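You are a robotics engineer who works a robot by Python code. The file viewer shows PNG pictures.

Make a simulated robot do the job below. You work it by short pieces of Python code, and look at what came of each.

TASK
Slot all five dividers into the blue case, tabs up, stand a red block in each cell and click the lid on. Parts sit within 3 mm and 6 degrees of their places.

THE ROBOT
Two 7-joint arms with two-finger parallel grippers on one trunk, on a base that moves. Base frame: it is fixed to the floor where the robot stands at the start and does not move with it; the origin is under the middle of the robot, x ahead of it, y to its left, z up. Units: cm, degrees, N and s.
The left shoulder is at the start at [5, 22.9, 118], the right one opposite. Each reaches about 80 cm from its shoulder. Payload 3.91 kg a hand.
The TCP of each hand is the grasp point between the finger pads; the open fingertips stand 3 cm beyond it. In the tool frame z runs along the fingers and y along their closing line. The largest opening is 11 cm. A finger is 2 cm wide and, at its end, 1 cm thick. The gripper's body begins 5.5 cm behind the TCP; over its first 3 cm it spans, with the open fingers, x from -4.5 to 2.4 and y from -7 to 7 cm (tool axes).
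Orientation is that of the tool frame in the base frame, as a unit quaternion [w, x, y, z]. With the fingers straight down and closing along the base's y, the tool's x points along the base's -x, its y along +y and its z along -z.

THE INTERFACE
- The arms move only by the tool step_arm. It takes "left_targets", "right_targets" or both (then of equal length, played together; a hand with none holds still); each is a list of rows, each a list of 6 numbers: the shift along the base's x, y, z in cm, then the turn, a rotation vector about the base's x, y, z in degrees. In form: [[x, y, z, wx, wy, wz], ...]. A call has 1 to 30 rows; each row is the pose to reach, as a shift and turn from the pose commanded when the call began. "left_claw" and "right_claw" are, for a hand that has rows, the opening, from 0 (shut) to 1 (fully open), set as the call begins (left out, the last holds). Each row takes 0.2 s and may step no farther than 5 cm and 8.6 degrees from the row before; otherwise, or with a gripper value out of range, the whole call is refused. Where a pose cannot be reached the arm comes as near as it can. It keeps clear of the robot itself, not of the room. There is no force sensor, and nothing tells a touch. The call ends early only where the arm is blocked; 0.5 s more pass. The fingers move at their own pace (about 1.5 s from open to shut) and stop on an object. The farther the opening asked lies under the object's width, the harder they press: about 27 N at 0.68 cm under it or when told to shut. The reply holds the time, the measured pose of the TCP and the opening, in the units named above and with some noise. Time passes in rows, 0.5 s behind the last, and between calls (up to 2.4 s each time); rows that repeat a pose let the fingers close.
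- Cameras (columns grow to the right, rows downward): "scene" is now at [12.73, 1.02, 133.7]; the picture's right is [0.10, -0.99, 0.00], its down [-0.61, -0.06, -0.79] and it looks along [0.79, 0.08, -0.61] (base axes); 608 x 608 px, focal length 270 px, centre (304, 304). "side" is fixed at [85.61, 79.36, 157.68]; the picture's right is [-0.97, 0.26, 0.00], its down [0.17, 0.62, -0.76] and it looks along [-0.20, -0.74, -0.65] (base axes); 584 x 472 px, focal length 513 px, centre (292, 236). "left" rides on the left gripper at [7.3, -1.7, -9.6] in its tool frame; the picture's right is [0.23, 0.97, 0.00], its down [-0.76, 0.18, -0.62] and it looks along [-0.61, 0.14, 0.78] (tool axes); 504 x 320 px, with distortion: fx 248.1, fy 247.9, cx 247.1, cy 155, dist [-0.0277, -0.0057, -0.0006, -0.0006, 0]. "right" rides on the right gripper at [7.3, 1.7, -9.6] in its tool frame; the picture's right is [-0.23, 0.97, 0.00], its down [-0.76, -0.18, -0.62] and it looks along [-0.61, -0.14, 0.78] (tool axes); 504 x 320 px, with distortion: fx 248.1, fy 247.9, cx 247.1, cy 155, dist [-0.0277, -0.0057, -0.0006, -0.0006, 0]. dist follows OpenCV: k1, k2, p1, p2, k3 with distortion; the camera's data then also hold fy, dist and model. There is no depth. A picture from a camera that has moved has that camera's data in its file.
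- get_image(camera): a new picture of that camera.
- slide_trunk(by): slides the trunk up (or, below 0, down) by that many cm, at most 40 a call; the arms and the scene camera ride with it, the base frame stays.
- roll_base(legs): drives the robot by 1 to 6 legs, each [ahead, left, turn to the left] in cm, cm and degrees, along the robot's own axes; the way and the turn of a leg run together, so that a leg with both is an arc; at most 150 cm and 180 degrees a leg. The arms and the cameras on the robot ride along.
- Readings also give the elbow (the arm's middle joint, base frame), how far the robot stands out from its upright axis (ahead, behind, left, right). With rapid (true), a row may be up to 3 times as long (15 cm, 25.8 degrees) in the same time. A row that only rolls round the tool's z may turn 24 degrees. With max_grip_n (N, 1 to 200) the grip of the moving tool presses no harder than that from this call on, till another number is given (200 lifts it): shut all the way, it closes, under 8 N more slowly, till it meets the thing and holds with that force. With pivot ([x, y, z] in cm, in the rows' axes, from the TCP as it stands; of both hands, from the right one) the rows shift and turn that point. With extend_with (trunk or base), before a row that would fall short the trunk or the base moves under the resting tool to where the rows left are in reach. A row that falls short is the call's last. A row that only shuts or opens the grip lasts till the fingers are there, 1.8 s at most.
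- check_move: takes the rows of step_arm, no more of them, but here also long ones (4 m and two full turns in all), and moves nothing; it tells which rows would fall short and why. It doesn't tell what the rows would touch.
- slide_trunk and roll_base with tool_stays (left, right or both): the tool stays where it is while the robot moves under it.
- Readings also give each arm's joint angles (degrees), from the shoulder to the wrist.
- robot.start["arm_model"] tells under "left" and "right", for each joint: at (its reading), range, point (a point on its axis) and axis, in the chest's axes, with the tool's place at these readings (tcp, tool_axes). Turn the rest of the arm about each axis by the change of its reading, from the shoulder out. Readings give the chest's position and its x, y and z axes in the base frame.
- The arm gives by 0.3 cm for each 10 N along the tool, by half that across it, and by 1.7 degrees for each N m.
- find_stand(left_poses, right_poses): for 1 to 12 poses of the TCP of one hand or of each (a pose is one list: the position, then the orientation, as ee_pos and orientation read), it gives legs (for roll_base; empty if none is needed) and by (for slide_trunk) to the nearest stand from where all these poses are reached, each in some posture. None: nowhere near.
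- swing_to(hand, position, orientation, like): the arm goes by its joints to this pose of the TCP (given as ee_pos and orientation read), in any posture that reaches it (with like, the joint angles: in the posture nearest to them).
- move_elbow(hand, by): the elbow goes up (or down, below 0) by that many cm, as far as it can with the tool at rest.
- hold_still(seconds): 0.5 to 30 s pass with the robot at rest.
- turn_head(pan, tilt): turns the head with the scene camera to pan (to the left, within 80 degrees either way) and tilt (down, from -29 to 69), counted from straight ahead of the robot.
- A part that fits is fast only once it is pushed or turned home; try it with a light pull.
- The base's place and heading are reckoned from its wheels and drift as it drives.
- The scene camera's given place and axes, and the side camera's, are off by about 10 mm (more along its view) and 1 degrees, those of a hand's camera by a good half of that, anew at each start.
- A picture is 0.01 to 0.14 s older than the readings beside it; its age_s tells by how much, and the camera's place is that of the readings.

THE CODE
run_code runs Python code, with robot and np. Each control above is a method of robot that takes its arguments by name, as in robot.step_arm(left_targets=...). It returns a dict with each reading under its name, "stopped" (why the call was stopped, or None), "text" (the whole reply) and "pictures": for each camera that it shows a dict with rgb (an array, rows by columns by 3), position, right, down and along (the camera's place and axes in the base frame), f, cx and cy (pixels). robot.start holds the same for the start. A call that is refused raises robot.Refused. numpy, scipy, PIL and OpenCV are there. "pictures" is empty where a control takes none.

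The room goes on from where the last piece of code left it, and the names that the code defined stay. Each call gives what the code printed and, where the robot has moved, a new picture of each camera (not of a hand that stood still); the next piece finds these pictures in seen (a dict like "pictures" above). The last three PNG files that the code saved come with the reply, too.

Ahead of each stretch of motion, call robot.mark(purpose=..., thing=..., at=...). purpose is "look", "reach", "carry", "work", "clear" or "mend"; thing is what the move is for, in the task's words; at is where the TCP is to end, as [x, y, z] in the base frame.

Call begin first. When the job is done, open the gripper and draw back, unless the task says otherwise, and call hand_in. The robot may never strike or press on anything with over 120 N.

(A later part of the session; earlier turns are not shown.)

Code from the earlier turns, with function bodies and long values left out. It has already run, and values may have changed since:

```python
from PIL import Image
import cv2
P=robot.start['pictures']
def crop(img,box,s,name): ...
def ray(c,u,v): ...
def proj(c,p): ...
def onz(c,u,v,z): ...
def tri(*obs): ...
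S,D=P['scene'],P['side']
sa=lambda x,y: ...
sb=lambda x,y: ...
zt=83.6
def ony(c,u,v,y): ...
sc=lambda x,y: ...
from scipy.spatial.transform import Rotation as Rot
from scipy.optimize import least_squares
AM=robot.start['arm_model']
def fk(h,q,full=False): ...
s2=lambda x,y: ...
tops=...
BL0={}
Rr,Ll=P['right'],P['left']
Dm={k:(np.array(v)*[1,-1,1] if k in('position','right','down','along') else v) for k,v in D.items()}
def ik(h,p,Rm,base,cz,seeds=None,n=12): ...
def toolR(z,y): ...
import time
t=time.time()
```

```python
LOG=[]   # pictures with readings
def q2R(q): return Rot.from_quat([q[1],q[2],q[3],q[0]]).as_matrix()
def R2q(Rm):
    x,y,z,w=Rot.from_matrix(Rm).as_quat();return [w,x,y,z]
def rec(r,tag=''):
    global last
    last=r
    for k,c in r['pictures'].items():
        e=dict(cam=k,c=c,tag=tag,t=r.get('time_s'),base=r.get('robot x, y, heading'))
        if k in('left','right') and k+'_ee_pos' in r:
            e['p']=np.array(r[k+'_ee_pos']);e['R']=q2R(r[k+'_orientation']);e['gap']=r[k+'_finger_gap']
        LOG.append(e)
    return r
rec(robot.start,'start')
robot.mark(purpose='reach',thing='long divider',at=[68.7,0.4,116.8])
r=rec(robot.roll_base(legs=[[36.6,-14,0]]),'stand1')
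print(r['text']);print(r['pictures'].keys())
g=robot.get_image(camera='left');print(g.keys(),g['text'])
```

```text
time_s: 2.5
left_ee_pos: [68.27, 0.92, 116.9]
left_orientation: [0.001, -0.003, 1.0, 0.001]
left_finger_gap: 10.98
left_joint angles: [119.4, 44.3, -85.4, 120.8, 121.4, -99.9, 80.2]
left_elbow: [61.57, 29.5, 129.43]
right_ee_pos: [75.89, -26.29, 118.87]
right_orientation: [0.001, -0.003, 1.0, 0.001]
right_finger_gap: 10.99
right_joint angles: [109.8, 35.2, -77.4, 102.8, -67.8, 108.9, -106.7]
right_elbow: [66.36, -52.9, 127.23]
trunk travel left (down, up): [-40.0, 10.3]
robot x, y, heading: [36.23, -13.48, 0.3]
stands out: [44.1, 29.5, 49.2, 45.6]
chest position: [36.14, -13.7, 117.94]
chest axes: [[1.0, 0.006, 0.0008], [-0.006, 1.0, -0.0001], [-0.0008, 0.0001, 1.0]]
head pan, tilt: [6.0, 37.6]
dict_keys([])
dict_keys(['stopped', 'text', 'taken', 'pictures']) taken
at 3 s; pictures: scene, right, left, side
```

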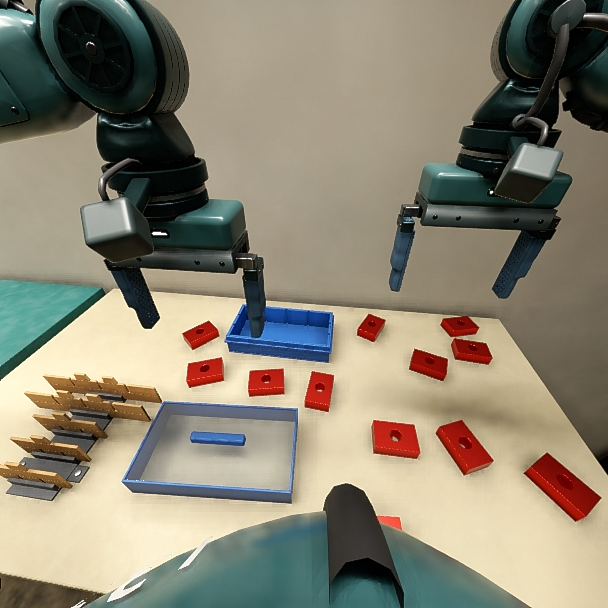

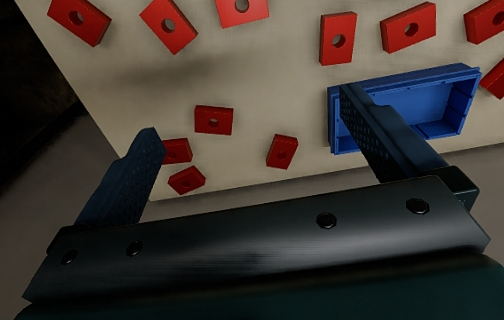

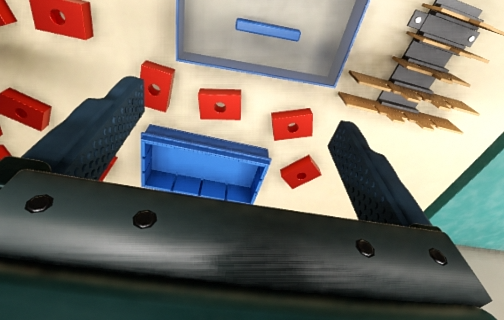

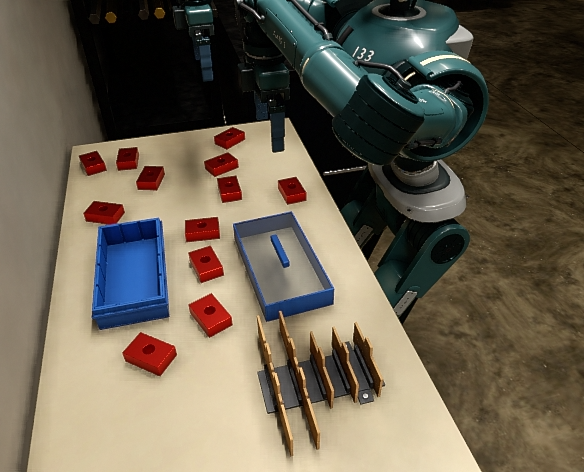

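```python
def snap(cam,n=4,tag=''):
    cs=[robot.get_image(camera=cam)['pictures'][cam] for _ in range(n)]
    c=dict(cs[0]);c['rgb']=np.mean([x['rgb'].astype(np.float32) for x in cs],0)
    c['position']=np.mean([x['position'] for x in cs],0)
    M=np.mean([np.stack([x['right'],x['down'],x['along']],1) for x in cs],0)
    U,_,Vt=np.linalg.svd(M);M=U@Vt
    c['right'],c['down'],c['along']=M.T
    c['cam']=cam;c['tag']=tag
    c['spread']=(np.std([x['position'] for x in cs],0),np.std([x['along'] for x in cs],0),np.std([x['rgb'].astype(np.float32) for x in cs],0).mean())
    V[tag+'_'+cam]=c
    return c
V={}
for k in P: V['s0_'+k]=dict(P[k],cam=k,tag='s0')
t=time.time()
for k in ['left','right','scene','side']:
    c=snap(k,6,'s1');print(k,c['position'],c['along'],[np.round(x,4).tolist() for x in c['spread']])
print(time.time()-t)
def crop(img,box,s,name,gain=1.0,gamma=1.0):
    a=np.clip(255*(np.clip(img*gain,0,255)/255.)**gamma,0,255).astype(np.uint8)
    im=Image.fromarray(a).crop(box); im=im.resize((int(im.width*s),int(im.height*s)),Image.BICUBIC); im.save(name)
crop(V['s1_left']['rgb'],(125,110,285,215),9,'a.png')
crop(V['s1_right']['rgb'],(320,50,490,165),9,'b.png',1.6)
crop(V['s1_left']['rgb'],(325,0,504,145),8,'c.png')
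```

```text
left [ 60.9   -0.94 126.33] [ 0.61  0.14 -0.78] [[0.0, 0.0, 0.0], [0.0, 0.0, 0.0], 4.642600059509277]
right [ 68.56 -24.86 128.39] [ 0.61 -0.14 -0.78] [[0.0, 0.0, 0.0], [0.0, 0.0, 0.0], 3.5657999515533447]
scene [ 48.93 -12.71 133.72] [ 0.79  0.09 -0.61] [[0.0, 0.0, 0.0], [0.0, 0.0, 0.0], 0.6574000120162964]
side [ 85.61  79.37 157.68] [-0.2  -0.74 -0.65] [[0.0, 0.0, 0.0], [0.0, 0.0, 0.0], 0.6858999729156494]
7.630905628204346
at 3 s; pictures: a.png, b.png, c.png
```

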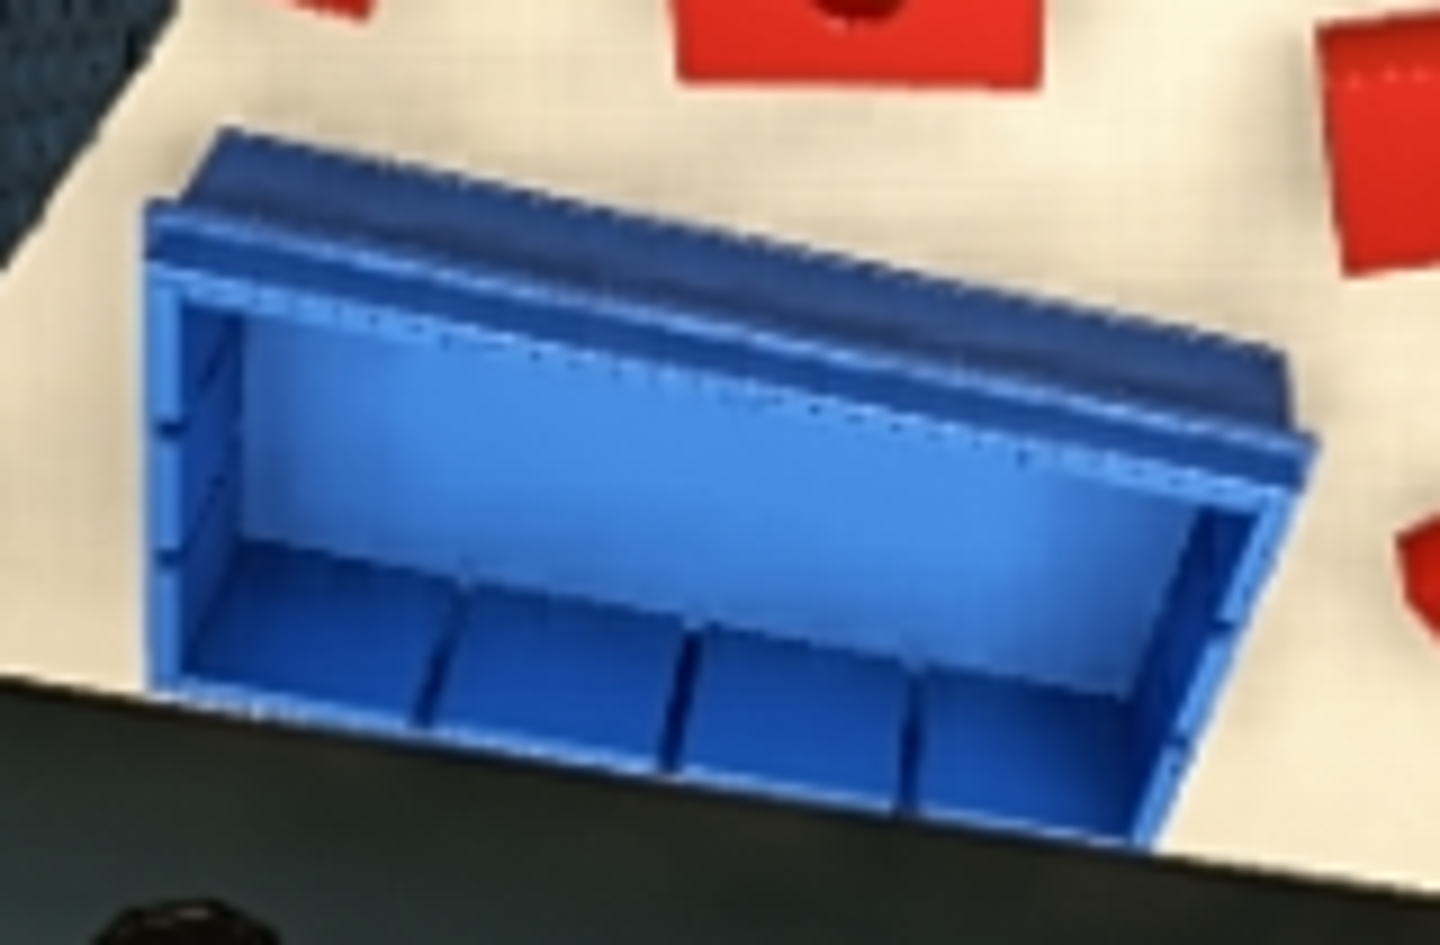

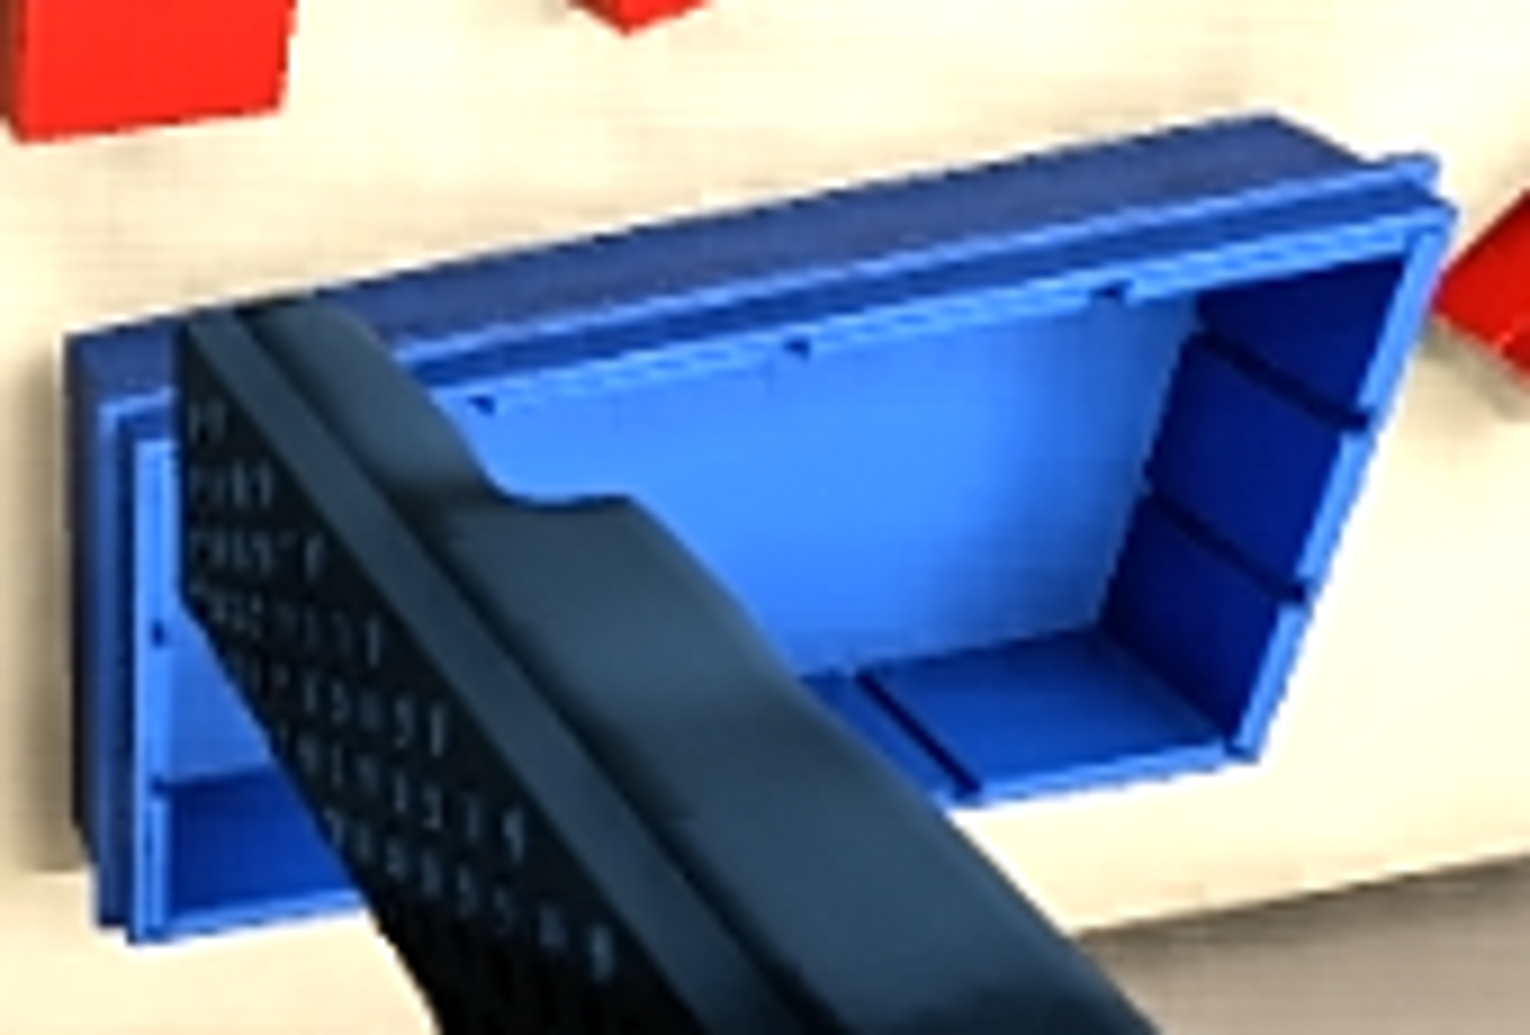

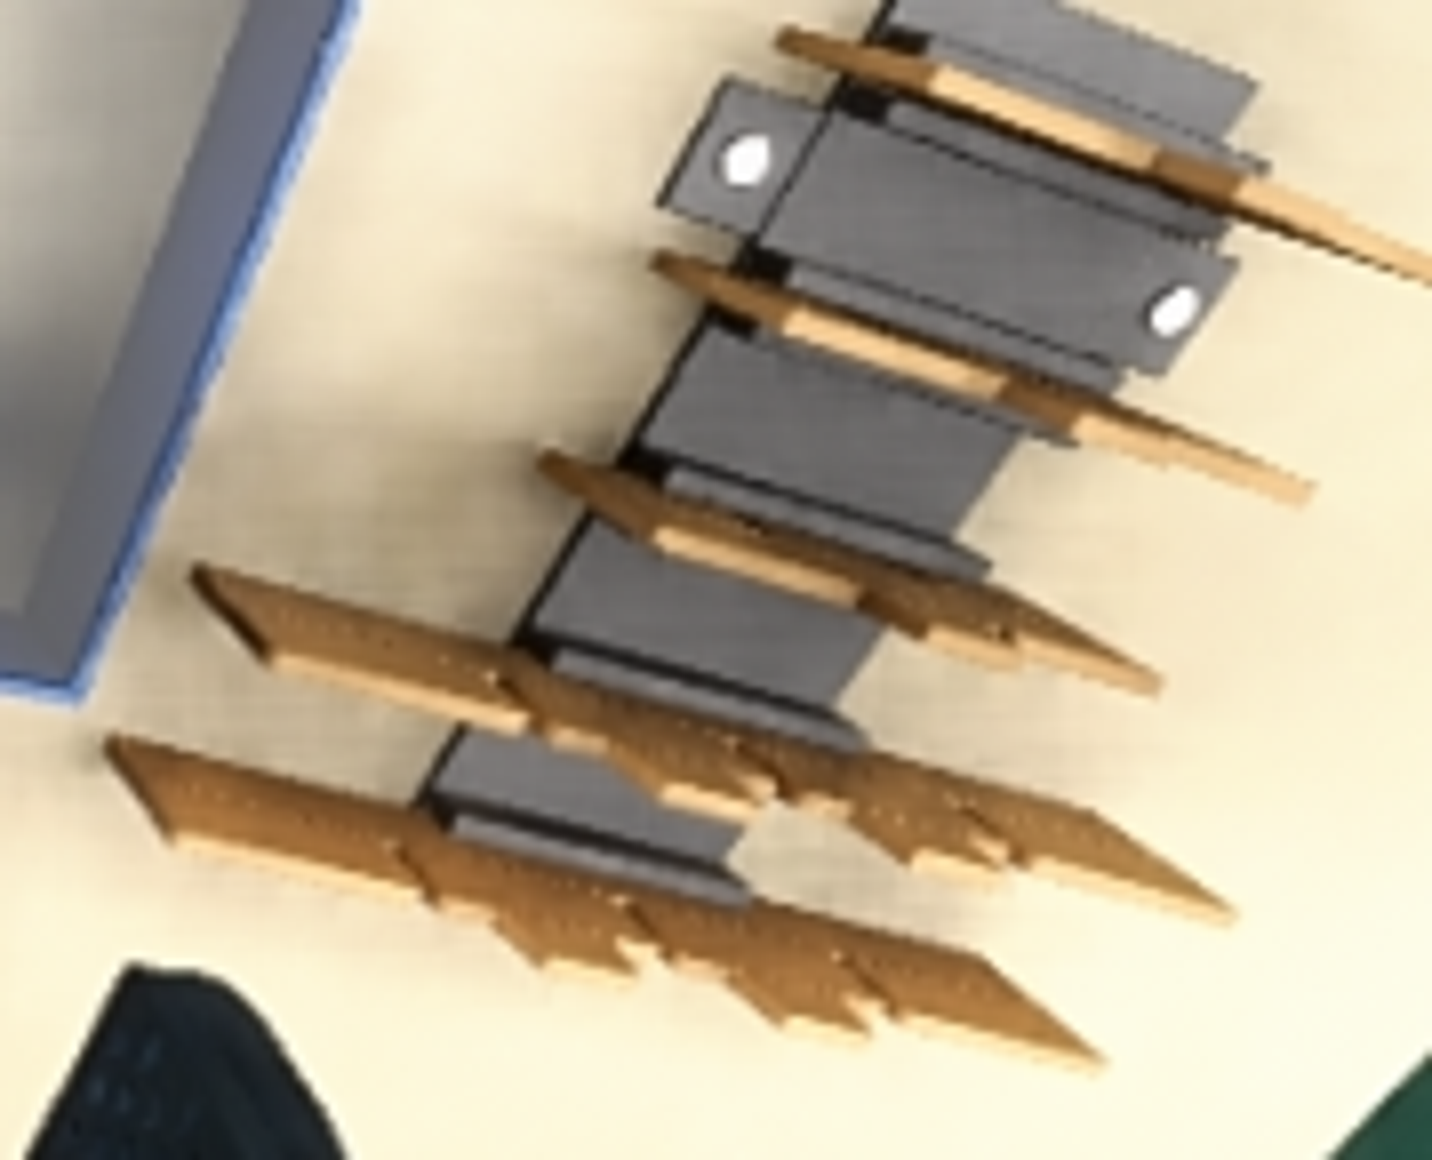

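```python
from scipy.ndimage import map_coordinates
from scipy.sparse import lil_matrix
def Rz(a): 
    a=np.radians(a);c,s=np.cos(a),np.sin(a);return np.array([[c,-s,0],[s,c,0],[0,0,1.]])
def RV(v): return cv2.Rodrigues(np.radians(np.array(v,float)))[0]
PR={}   # parameter store
SG={}   # prior sigma, prior mean
def setp(k,v,sig=None):
    PR[k]=np.array(v,float).ravel().copy()
    if sig is not None: SG[k]=(np.array(sig,float)*np.ones(len(PR[k])),PR[k].copy())
for k in('left','right'): setp('m_'+k,np.zeros(6),[.4]*3+[.5]*3)
for k in('scene','side'): setp('m_'+k,np.zeros(6),[1,1,1.5,1,1,1])
setp('b_s0',np.zeros(3),[1,1,.7]);setp('zt',[83.6],[2]);setp('bd',[7.15,4.85,2.4],[.5]*3)
for k,(c,a) in BL0.items(): setp('B'+k,[c[0],c[1],a],[5,5,20])
STAND={'s0':'b_s0'}
def cam(vn,p=None):
    p=p or PR;c=V[vn];M=np.stack([c['right'],c['down'],c['along']],1);o=np.array(c['position'],float)
    m=p['m_'+c['cam']];o=o+M@m[:3];M=M@RV(m[3:])
    if 'v_'+vn in p:
        m=p['v_'+vn];o=o+m[:3];M=RV(m[3:])@M
    b=c.get('stand',STAND.get(c['tag']))
    if b and c['cam']!='side':
        m=p[b];Rb=Rz(m[2]);pv=np.array(PIV.get(b,[0,0,0.]));o=Rb@(o-pv)+pv+[m[0],m[1],0];M=Rb@M
    d={k:c[k] for k in('f','cx','cy','fy','dist') if k in c};d.update(position=o,right=M[:,0],down=M[:,1],along=M[:,2]);return d
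PIV={}
# objects: name -> fn(p) giving list of boxes (centre,R,half)
def blockboxes(k):
    def f(p):
        x,y,a=p['B'+k];d=p['bd'];return [(np.array([x,y,p['zt'][0]+d[2]/2]),Rz(a),d/2)]
    return f
OBJ={'B'+k:blockboxes(k) for k in BL0}
def boxedges():
    E=[]
    for ax in range(3):
        a,b=[i for i in range(3) if i!=ax]
        for s in(-1,1):
            for t in(-1,1): E.append((ax,a,s,b,t))
    return E
BE=boxedges()
def hits(o,pts,boxes,eps=0.03):
    d=pts-o;L=np.linalg.norm(d,axis=1);d=d/L[:,None];occ=np.zeros(len(pts),bool)
    for c,Rm,h in boxes:
        oo=(o-c)@Rm;dd=d@Rm;dd=np.where(abs(dd)<1e-9,1e-9,dd);hh=np.maximum(h-eps,1e-3)
        t1=(-hh-oo)/dd;t2=(hh-oo)/dd
        tn=np.minimum(t1,t2).max(1);tf=np.maximum(t1,t2).min(1)
        occ|=(tn<tf)&(tn<L-0.02)&(tf>0)
    return occ
def sample(img,uv):
    return np.stack([map_coordinates(img[...,i].astype(np.float32),[uv[...,1],uv[...,0]],order=1,mode='nearest') for i in range(3)],-1)
def redness(c): return (c[...,0]-(c[...,1]+c[...,2])/2)/(c.sum(-1)+20)
def match_block(vn,name,rad=4,step=3.0,occl=None):
    c=cam(vn);img=V[vn]['rgb'];H,W=img.shape[:2];o=c['position'];out=[]
    (cc,Rm,h),=OBJ[name](PR);ol=(o-cc)@Rm
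    if (cc-o)@c['along']<3: return out
    cu=proj(c,cc)[0]
    if not(-60<cu[0]<W+60 and -60<cu[1]<H+60) or (cc-o)@c['along']/np.linalg.norm(cc-o)<0.5: return out
    for ax,a,s,b,t in BE:
        if (s*ol[a]>h[a])==(t*ol[b]>h[b]): continue
        l0=np.zeros(3);l0[a]=s;l0[b]=t;l1=l0.copy();l0[ax]=-1;l1[ax]=1
        e=proj(c,[cc+Rm@(l0*h),cc+Rm@(l1*h)]);Lp=np.linalg.norm(e[1]-e[0])
        if Lp<5: continue
        n=int(np.clip(Lp/step,2,10));mg=min(.3,max(.1,2.5/Lp));ts=np.linspace(mg,1-mg,n)
        loc=l0+(l1-l0)*ts[:,None];pts=cc+(loc*h)@Rm.T;uv=proj(c,pts)
        nn=np.array([-(e[1]-e[0])[1],(e[1]-e[0])[0]])/Lp
        if nn@(uv.mean(0)-cu)<0: nn=-nn
        occ=hits(o,pts,occl) if occl else np.zeros(n,bool)
        ss=np.arange(-rad-2.5,rad+2.51,.25)
        prof=sample(img,uv[:,None,:]+ss[None,:,None]*nn)
        for i in range(n):
            if occ[i] or not(3<uv[i,0]<W-4 and 3<uv[i,1]<H-4): continue
            rr=redness(prof[i]);k=np.where((rr[:-1]>.3)&(rr[1:]<=.3))[0];k=k[(k>=10)&(k<len(ss)-11)]
            if not len(k): continue
            k=k[np.argmin(abs(ss[k]))];g=prof[i][:,1];gi=g[k-10:k-5].mean();go=g[k+6:k+11].mean()
            oc=prof[i][k+6:k+11].mean(0)
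            if go-gi<35 or oc[0]<oc[2] or redness(oc)>.15: continue
            seg=g[k-8:k+10];gr=np.diff(seg);j=np.argmax(np.convolve(gr,np.ones(4),'same'))
            w=np.clip(gr,0,None)*(abs(np.arange(len(gr))-j+.5)<=5)
            s0=(w*(ss[k-8:k+9]+.125)).sum()/w.sum()
            out.append((0,loc[i],uv[i]+s0*nn,nn))
    return out
M={}
def pack(l): return (np.array([x[0] for x in l]),np.array([x[1] for x in l]),np.array([x[2] for x in l]),np.array([x[3] for x in l]))
class Track(dict):
    def __init__(s,d): super().__init__(d);s.used=set()
    def __getitem__(s,k): s.used.add(k);return super().__getitem__(k)
def resid(key,p,cc=None):
    vn,name=key;bi,loc,uv,nn=M[key];bx=OBJ[name](p);c=cc or cam(vn,p)
    C=np.array([b[0] for b in bx])[bi];Rr=np.array([b[1] for b in bx])[bi];Hh=np.array([b[2] for b in bx])[bi]
    pts=C+np.einsum('nij,nj->ni',Rr,loc*Hh)
    r=((proj(c,pts)-uv)*nn).sum(1)
    bk='e_'+V[vn]['cam']+('B' if name[0]=='B' else name[0])
    if bk in p: r=r+p[bk][0]
    return r
def solve(free,keys=None,it=4,sig=.35,verbose=True):
    keys=[k for k in (keys or M) if k in M and len(M[k][0])]
    idx={};n=0
    for k in free: idx[k]=n;n+=len(PR[k])
    for _ in range(it):
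        A=np.zeros((n,n));b=np.zeros(n);rs=[]
        for key in keys:
            T=Track(PR);r=resid(key,T);rs.append(r);us=[k for k in T.used if k in idx]
            if not us: continue
            cols=[];J=[]
            for k in us:
                for j in range(len(PR[k])):
                    PR[k][j]+=1e-3;J.append((resid(key,PR)-r)/1e-3);PR[k][j]-=1e-3;cols.append(idx[k]+j)
            J=np.array(J).T;w=1/(1+(r/(1.5*sig))**2)/sig**2/3
            A[np.ix_(cols,cols)]+=J.T@(J*w[:,None]);b[cols]-=J.T@(w*r)
        for k in free:
            s,m=SG[k];i=np.arange(len(s))+idx[k];A[i,i]+=1/s**2;b[i]-=(PR[k]-m)/s**2
        dx=np.linalg.solve(A,b)
        for k in free: PR[k]+=dx[idx[k]:idx[k]+len(PR[k])]
    global SD,COV
    COV=np.linalg.inv(A);sd=np.sqrt(np.diag(COV));SD={k:sd[idx[k]:idx[k]+len(PR[k])] for k in free}
    r=np.concatenate(rs)
    if verbose: print('n',len(r),'median abs',np.median(abs(r)).round(3),'>1px',(abs(r)>1).mean().round(3))
def overlay(vn,names,box=None,s=3,fn='a.png',gain=1,pts=True,lines=True,occl=None):
    img=V[vn]['rgb'];H,W=img.shape[:2];box=box or(0,0,W,H);c=cam(vn)
    a=np.clip(img*gain,0,255).astype(np.uint8)[box[1]:box[3],box[0]:box[2]]
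    a=cv2.resize(a,None,fx=s,fy=s,interpolation=cv2.INTER_CUBIC);T=lambda uv:((uv-[box[0],box[1]]+.5)*s-.5)
    allb=occl if occl is not None else [b for nme in names for b in OBJ[nme](PR)]
    for nme in names:
        if lines:
          for cc,Rm,h in OBJ[nme](PR):
            for ax,aa,ss,b,t in BE:
                n=int(max(4,h[ax]*2*s*c['f']/max(5,np.linalg.norm(cc-c['position']))/5))
                l=np.zeros((n,3));l[:,aa]=ss;l[:,b]=t;l[:,ax]=np.linspace(-1,1,n);p3=cc+(l*h)@Rm.T
                d=p3-c['position'];ok=(d@c['along']/np.linalg.norm(d,axis=1)>.55)&~hits(c['position'],p3,allb)
                if ok.any():
                    for u in T(proj(c,p3[ok])): cv2.circle(a,(int(u[0]),int(u[1])),1,(0,255,0),-1)
        if pts and (vn,nme) in M and len(M[vn,nme][0]):
            for u in T(M[vn,nme][2]): cv2.circle(a,(int(u[0]),int(u[1])),2,(255,0,255),-1)
    Image.fromarray(a).save(fn)
views=[v for v in V if v!='s0_side']
for v in views:
    if V[v]['cam']!='side': setp('v_'+v,np.zeros(6),[.06]*3+[.08]*3)
for k in('left','right','scene','side'): setp('e_'+k+'B',[0],[.5])
BN=['B'+k for k in BL0]
def rematch_blocks(views,rad,names=None):
    for v in views:
        for b in names or BN:
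            m=match_block(v,b,rad)
            if len(m)>=3: M[v,b]=pack(m)
            else: M.pop((v,b),None)
t=time.time()
for rad,sg in[(9,2),(5,1),(3,.5),(2,.3)]:
    rematch_blocks(views,rad);solve(list(PR),sig=sg,it=3)
print(time.time()-t)
for k in PR: print(k,PR[k],SD[k])
overlay('s1_left',BN,fn='a.png');overlay('s1_right',BN,fn='b.png',gain=1.4);overlay('s1_scene',BN,(150,290,608,540),fn='c.png')
```

```text
n 1452 median abs 0.17 >1px 0.052
n 1685 median abs 0.1 >1px 0.007
n 1693 median abs 0.096 >1px 0.006
n 1690 median abs 0.092 >1px 0.005
5.423984050750732
m_left [-0.01  0.28  0.36  0.39 -0.09  0.15] [0.28 0.27 0.27 0.14 0.19 0.22]
m_right [ 0.02  0.02 -0.24  0.03  0.11  0.4 ] [0.3  0.28 0.27 0.11 0.19 0.22]
m_scene [-0.01  0.97 -0.9   0.25 -0.05 -0.47] [0.29 0.28 0.33 0.09 0.23 0.18]
m_side [ 1.08 -0.18  0.75  0.22 -0.66  0.32] [0.5  0.46 0.95 0.07 0.21 0.18]
b_s0 [-0.08 -0.23  0.1 ] [0.38 0.26 0.1 ]
zt [83.68] [0.51]
bd [7.48 4.99 2.45] [0.08 0.05 0.04]
BA [ 94.92  19.25 139.71] [0.42 0.42 0.49]
BB [ 83.6   13.17 111.46] [0.34 0.36 0.43]
BC [ 82.56  -0.93 101.55] [0.32 0.29 0.4 ]
BD [ 81.84 -12.45 174.17] [0.32 0.28 0.38]
BE [103.2  -24.81 153.3 ] [0.48 0.36 0.53]
BF [ 91.94 -36.88  70.45] [0.41 0.41 0.47]
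BG [106.59 -48.5  106.45] [0.54 0.52 0.64]
BH [ 97.43 -48.19  84.06] [0.47 0.5  0.66]
BI [ 73.38 -26.5   89.72] [0.3  0.32 0.41]
BJ [ 73.51 -38.33  22.37] [0.32 0.4  0.43]
BK [ 69.03 -51.72  34.96] [0.35 0.51 0.42]
BL [ 58.68 -21.67  93.73] [0.29 0.3  0.48]
v_s0_scene [0.   0.   0.   0.02 0.   0.01] [0.06 0.06 0.05 0.06 0.06 0.07]
v_s0_right [ 0.01 -0.01  0.    0.02 -0.01  0.  ] [0.05 0.06 0.06 0.07 0.07 0.07]
v_s0_left [-0.01  0.   -0.01  0.01  0.02 -0.01] [0.06 0.06 0.06 0.07 0.07 0.07]
v_s1_left [ 0.02  0.    0.   -0.01 -0.01  0.01] [0.06 0.06 0.06 0.07 0.07 0.07]
v_s1_right [-0.01  0.01  0.   -0.01  0.01 -0.01] [0.05 0.06 0.05 0.07 0.07 0.07]
v_s1_scene [-0.   -0.   -0.01 -0.02 -0.   -0.01] [0.05 0.06 0.05 0.06 0.06 0.07]
e_leftB [-0.23] [0.08]
e_rightB [-0.12] [0.07]
e_sceneB [-0.29] [0.06]
e_sideB [-0.26] [0.06]
at 3 s; pictures: a.png, b.png, c.png
```

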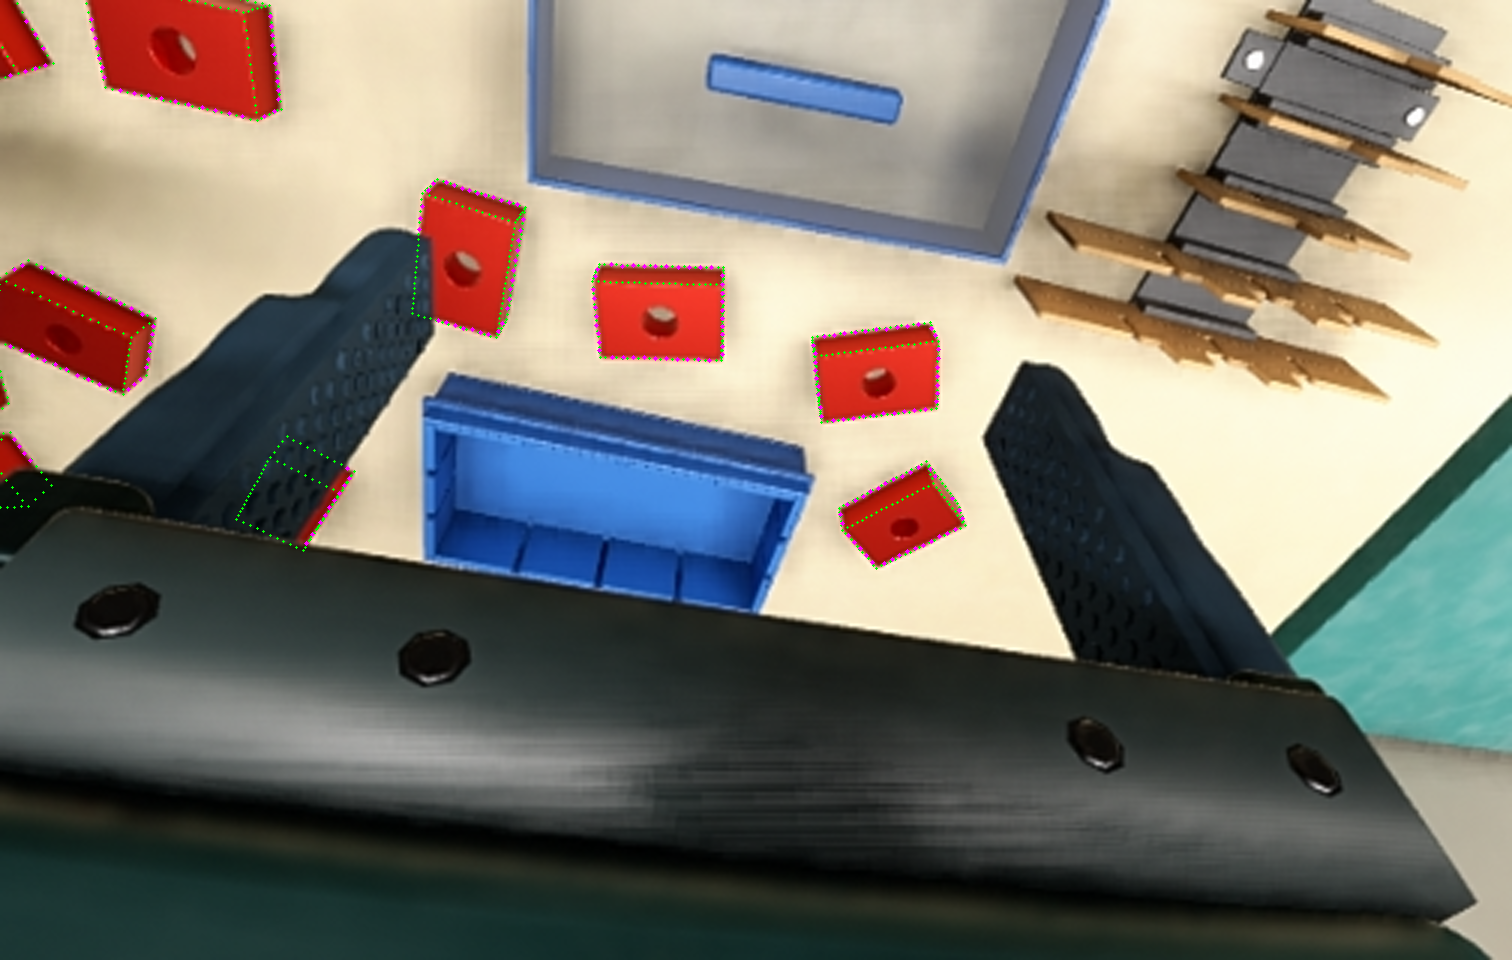

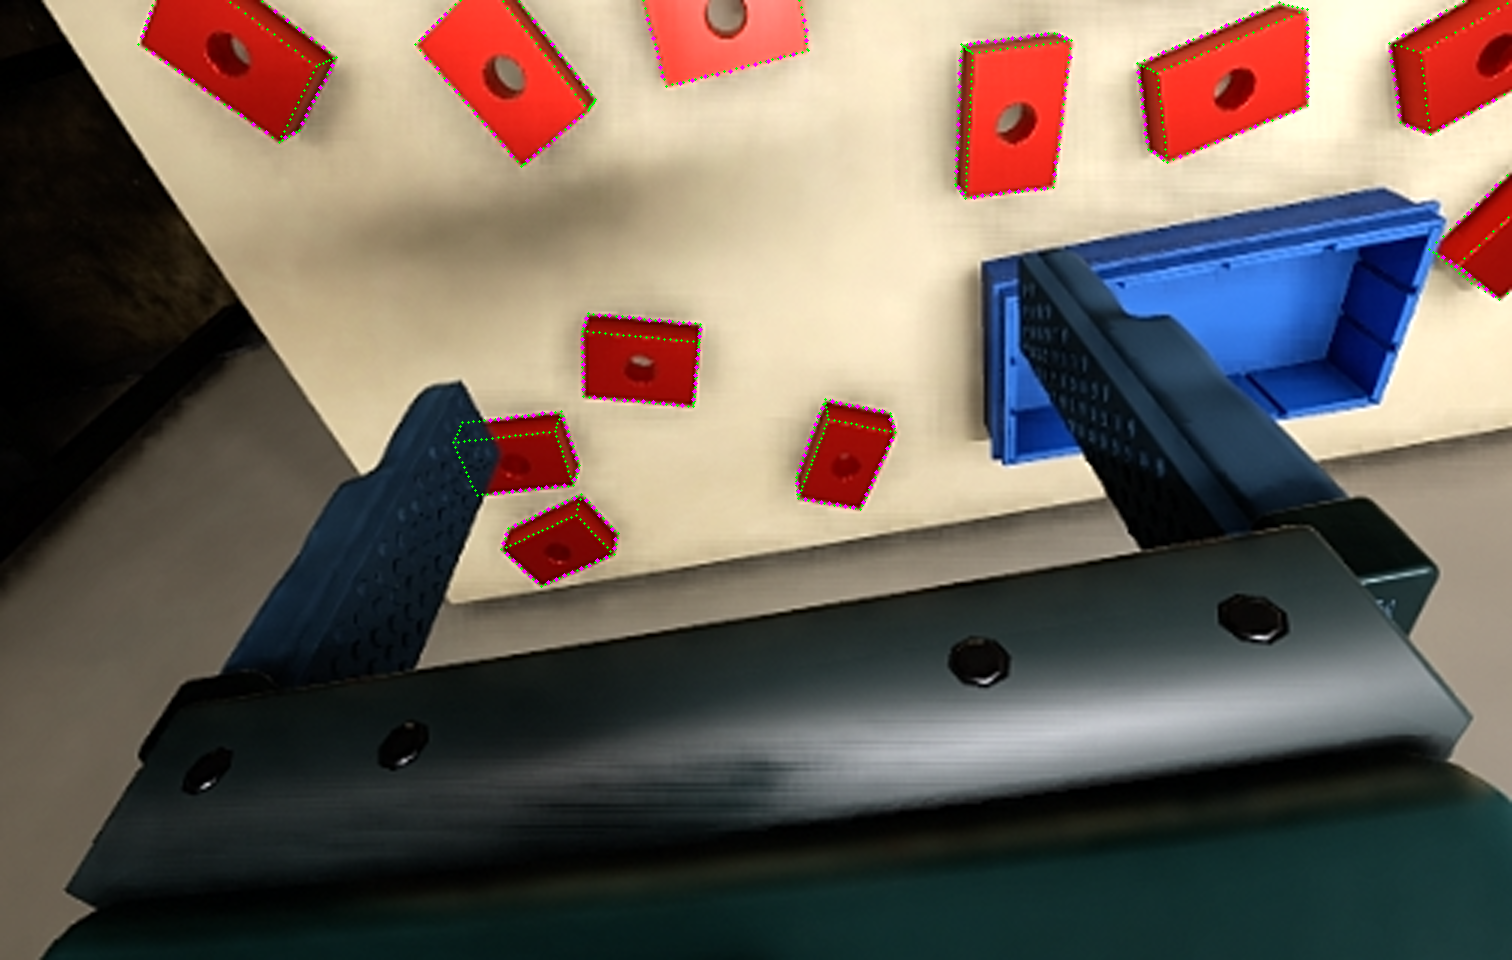

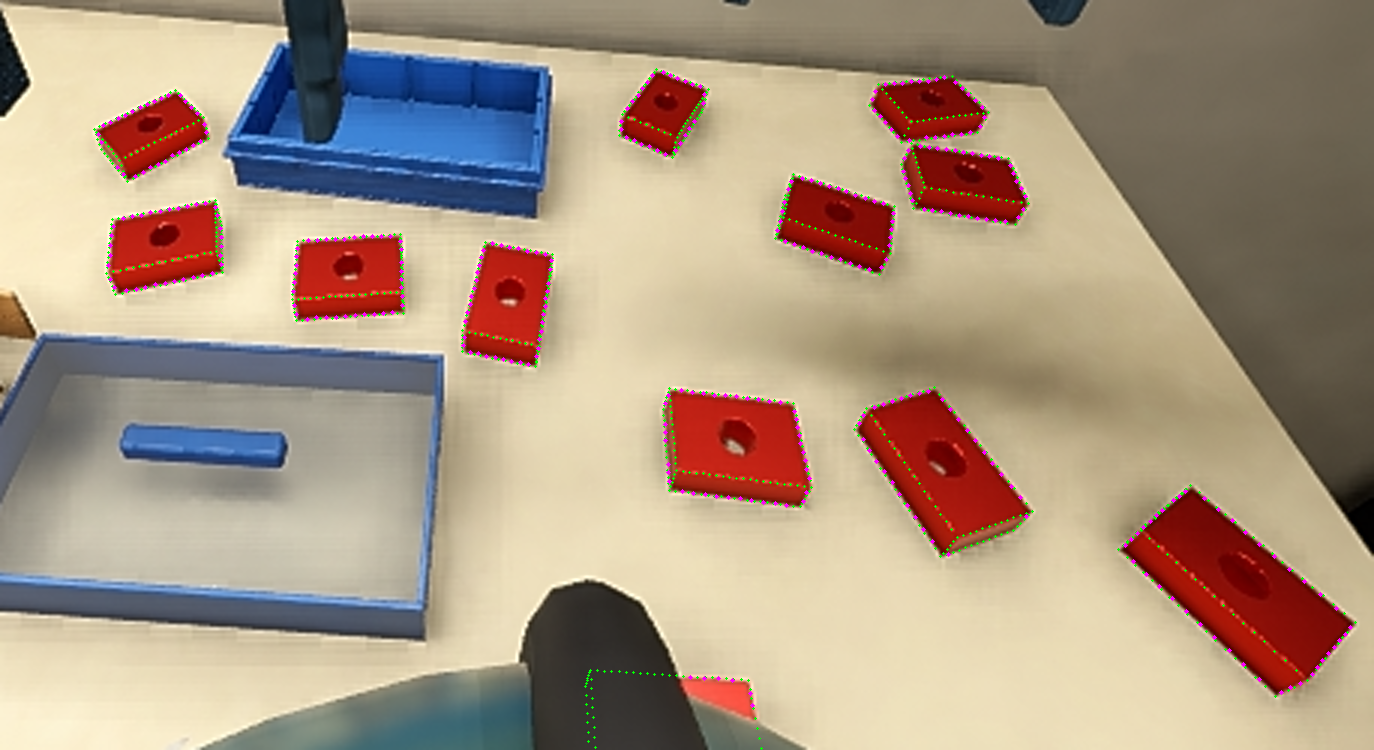

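```python
def mk(T0,Rm,lst): return [(T0+Rm@((np.array(a,float)+b)/2),Rm,(np.array(b,float)-a)/2) for a,b in lst]
setp('C',[97.3,-2.2,-2],[2,2,4])
setp('cd',[6.4,12.3,5.4,5.65,11.5,0.3],[.4]*6)      # outer hx,hy,H, inner hx,hy, floor
setp('cl',[0.4,3.6,4.0],[.3,.5,.5])                  # ledge overhang, z0,z1
setp('cs',[0.55,0.4,3.9,5.85],[.15,.15,.2,.2])        # slot width, depth, pitch x, pitch y
def casef(p):
    x,y,a=p['C'];ox,oy,H,ix,iy,f=p['cd'];lw,l0,l1=p['cl'];sw,sd,px,py=p['cs'];L=[((-ox,-oy,0),(ox,oy,f))]
    L+=[((-ox,-oy,f),(-ix-sd,oy,H)),((ix+sd,-oy,f),(ox,oy,H)),((-ix-sd,-oy,f),(ix+sd,-iy-sd,H)),((-ix-sd,iy+sd,f),(ix+sd,oy,H))]
    ys=[-iy-sd,-py-sw/2,-py+sw/2,-sw/2,sw/2,py-sw/2,py+sw/2,iy+sd];xs=[-ix,-px/2-sw/2,-px/2+sw/2,px/2-sw/2,px/2+sw/2,ix]
    for i in range(4): L+=[((-ix-sd,ys[2*i],f),(-ix,ys[2*i+1],H)),((ix,ys[2*i],f),(ix+sd,ys[2*i+1],H))]
    for i in range(3): L+=[((xs[2*i],-iy-sd,f),(xs[2*i+1],-iy,H)),((xs[2*i],iy,f),(xs[2*i+1],iy+sd,H))]
    L+=[((-ox-lw,-oy-lw,l0),(-ox,oy+lw,l1)),((ox,-oy-lw,l0),(ox+lw,oy+lw,l1)),((-ox,-oy-lw,l0),(ox,-oy,l1)),((-ox,oy,l0),(ox,oy+lw,l1))]
    return mk(np.array([x,y,p['zt'][0]]),Rz(a),L)
OBJ['C']=casef
setp('L',[68,3.6,2.5],[2,2,4]);setp('ld',[6.7,12.6,4.3,0.25],[.4,.4,.4,.1]);setp('lh',[0.6,4,1.2],[.3,.5,.5])
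def lidboxes(p,T0,Rm):
    ox,oy,H,w=p['ld'];hx,hy,hh=p['lh']
    return mk(T0,Rm,[((-ox,-oy,0),(-ox+w,oy,H)),((ox-w,-oy,0),(ox,oy,H)),((-ox+w,-oy,0),(ox-w,-oy+w,H)),((-ox+w,oy-w,0),(ox-w,oy,H)),((-hx,-hy,H),(hx,hy,H+hh))])
OBJ['L']=lambda p:lidboxes(p,np.array([p['L'][0],p['L'][1],p['zt'][0]]),Rz(p['L'][2]))
setp('dd',[0.4,5.0,11.8,5.9,1.1,1.8,0.55],[.1,.4,.4,.3,.3,.4,.15]) # thick,height,half long,half short,tab half,tab h,notch w
setp('dz',[0.4],[.3])
def divboxes(p,long,T0,Rm):
    t,H,hl,hs,tw,th,nw=p['dd'];px,py=p['cs'][2:];t/=2
    if long:
        ys=[-hl,-py-nw/2,-py+nw/2,-nw/2,nw/2,py-nw/2,py+nw/2,hl]
        L=[((-t,-hl,0),(t,hl,H/2))]+[((-t,ys[2*i],H/2),(t,ys[2*i+1],H)) for i in range(4)]+[((-t,s*py/2-tw,H),(t,s*py/2+tw,H+th)) for s in(-1,1)]
    else:
        ys=[-hs,-px/2-nw/2,-px/2+nw/2,px/2-nw/2,px/2+nw/2,hs]
        L=[((-t,-hs,H/2),(t,hs,H))]+[((-t,ys[2*i],0),(t,ys[2*i+1],H/2)) for i in range(3)]+[((-t,-tw,H),(t,tw,H+th))]
    return mk(T0,Rm,L)
for i in range(5):
    setp('D%d'%i,[60.4+4*i,31.2,0,0],[1.5,1.5,3,2])
    OBJ['D%d'%i]=(lambda i:lambda p:divboxes(p,i>2,np.array([p['D%d'%i][0],p['D%d'%i][1],p['zt'][0]+p['dz'][0]]),Rz(p['D%d'%i][2])@RV([0,p['D%d'%i][3],0])))(i)
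def inside(pts,boxes):
    r=np.zeros(len(pts),bool)
    for c,Rm,h in boxes: r|=(abs((pts-c)@Rm)<h).all(1)
    return r
EXTRA=[]
def gripboxes(vn):
    c=V[vn];return c.get('grip',[])
def match_gen(vn,name,rad=3,step=4.0,occl=(),thr=12,sep=2.0,mask=None):
    c=cam(vn);img=V[vn]['rgb'];H,W=img.shape[:2];o=c['position'];bx=OBJ[name](PR);cand=[]
    for bi,(cc,Rm,h) in enumerate(bx):
        for ax,a,s,b,t in BE:
            l0=np.zeros(3);l0[a]=s;l0[b]=t;l1=l0.copy();l0[ax]=-1;l1[ax]=1
            e3=np.array([cc+Rm@(l0*h),cc+Rm@(l1*h)]);d=e3-o
            if ((d@c['along'])/np.linalg.norm(d,axis=1)).max()<.55 or (d@c['along']).min()<1: continue
            e=proj(c,e3);Lp=np.linalg.norm(e[1]-e[0])
            if Lp<3 or Lp>3000: continue
            n=int(max(2,Lp/1.0));ts=(np.arange(n)+.5)/n;loc=l0+(l1-l0)*ts[:,None];pts=cc+(loc*h)@Rm.T
            q=sum(inside(pts+.02*(i*Rm[:,a]+j*Rm[:,b]),bx).astype(int) for i in(-1,1) for j in(-1,1))
            d=pts-o;ok=(q%2==1)&((d@c['along'])/np.linalg.norm(d,axis=1)>.55)
            if not ok.any(): continue
            uv=proj(c,pts);tg=proj(c,pts+.05*Rm[:,ax])-uv;tg/=np.linalg.norm(tg,axis=1)[:,None];nn=np.stack([-tg[:,1],tg[:,0]],1)
            out=proj(c,pts+.05*(s*Rm[:,a]+t*Rm[:,b]))-uv;nn*=np.where((out*nn).sum(1)<0,-1,1)[:,None]
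            use=(np.arange(n)%int(step)==(int(step)//2 if n>step else n//2))&(ts*Lp>1.5)&((1-ts)*Lp>1.5)
            for i in np.where(ok)[0]: cand.append((bi,loc[i],pts[i],uv[i],nn[i],use[i]))
    if not cand: return []
    pts=np.array([x[2] for x in cand]);vis=~hits(o,pts,list(bx)+list(occl),eps=.01)
    cand=[x for x,v in zip(cand,vis) if v and 3<x[3][0]<W-4 and 3<x[3][1]<H-4]
    if not cand: return []
    UV=np.array([x[3] for x in cand]);out=[];ss=np.arange(-rad-2,rad+2.01,.25)
    if mask is None: mask=V[vn].get('mask')
    for bi,loc,p3,uv,nn,use in cand:
        if not use: continue
        if mask is not None and mask[int(uv[1]),int(uv[0])]: continue
        d=UV-uv;dn=d@nn;dt=abs(d@[nn[1],-nn[0]]);near=dn[(dt<.8)&(abs(dn)>.45)]
        if len(near) and abs(near).min()<sep: continue
        lo=max([-rad]+[x/2 for x in near if x<0]);hi=min([rad]+[x/2 for x in near if x>0])
        tg=np.array([nn[1],-nn[0]]);prof=sample(img,uv+ss[None,:,None]*nn+np.array([-1,0,1])[:,None,None]*tg).mean(0)
        g=np.linalg.norm(prof[4:]-prof[:-4],axis=1);sm=ss[2:-2]
        pk=[i for i in range(1,len(g)-1) if g[i]>=g[i-1] and g[i]>g[i+1] and lo<=sm[i]<=hi and g[i]>thr]
        if not pk: continue
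        i=max(pk,key=lambda i:g[i]*np.exp(-sm[i]**2/(2*rad**2)))
        w=np.clip(g-.4*g[i],0,None)*(abs(np.arange(len(g))-i)<=5);s0=(w*sm).sum()/w.sum()
        out.append((bi,loc,uv+s0*nn,nn))
    return out
def dark_mask(vn):
    im=V[vn]['rgb'];m=((im.max(2)<120)&(im[...,2]<1.9*im[...,1]+5)&(im[...,0]<im[...,1]+3)).astype(np.uint8)
    m=cv2.morphologyEx(m,cv2.MORPH_OPEN,np.ones((7,7),np.uint8));m=cv2.morphologyEx(m,cv2.MORPH_CLOSE,np.ones((9,9),np.uint8))
    n,lab=cv2.connectedComponents(m);keep=np.unique(lab[-25:][m[-25:]>0]);m=np.isin(lab,keep)&(m>0)
    return cv2.dilate(m.astype(np.uint8),np.ones((7,7),np.uint8))>0
for v in views:
    if V[v]['cam'] in('left','right'): V[v]['mask']=dark_mask(v)
DN=['D%d'%i for i in range(5)]
def allboxes(ex=None,names=None): return [b for k in (names or ACTIVE) if k!=ex for b in OBJ[k](PR)]
ACTIVE=BN+DN+['C','L']
def rematch(views,names,rad,**kw):
    for v in views:
        for b in names:
            m=match_gen(v,b,rad,occl=allboxes(b,V[v].get('active')),**kw)
            if len(m)>=3: M[v,b]=pack(m)
            else: M.pop((v,b),None)
overlay('s1_left',['C','L']+DN,(120,0,504,215),4,'a.png');overlay('s1_side',['C','L']+DN,(80,200,400,465),4,'b.png');overlay('s1_scene',['C','L']+DN,(0,295,345,510),4,'c.png')
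```

```text
at 3 s; pictures: a.png, b.png, c.png
```

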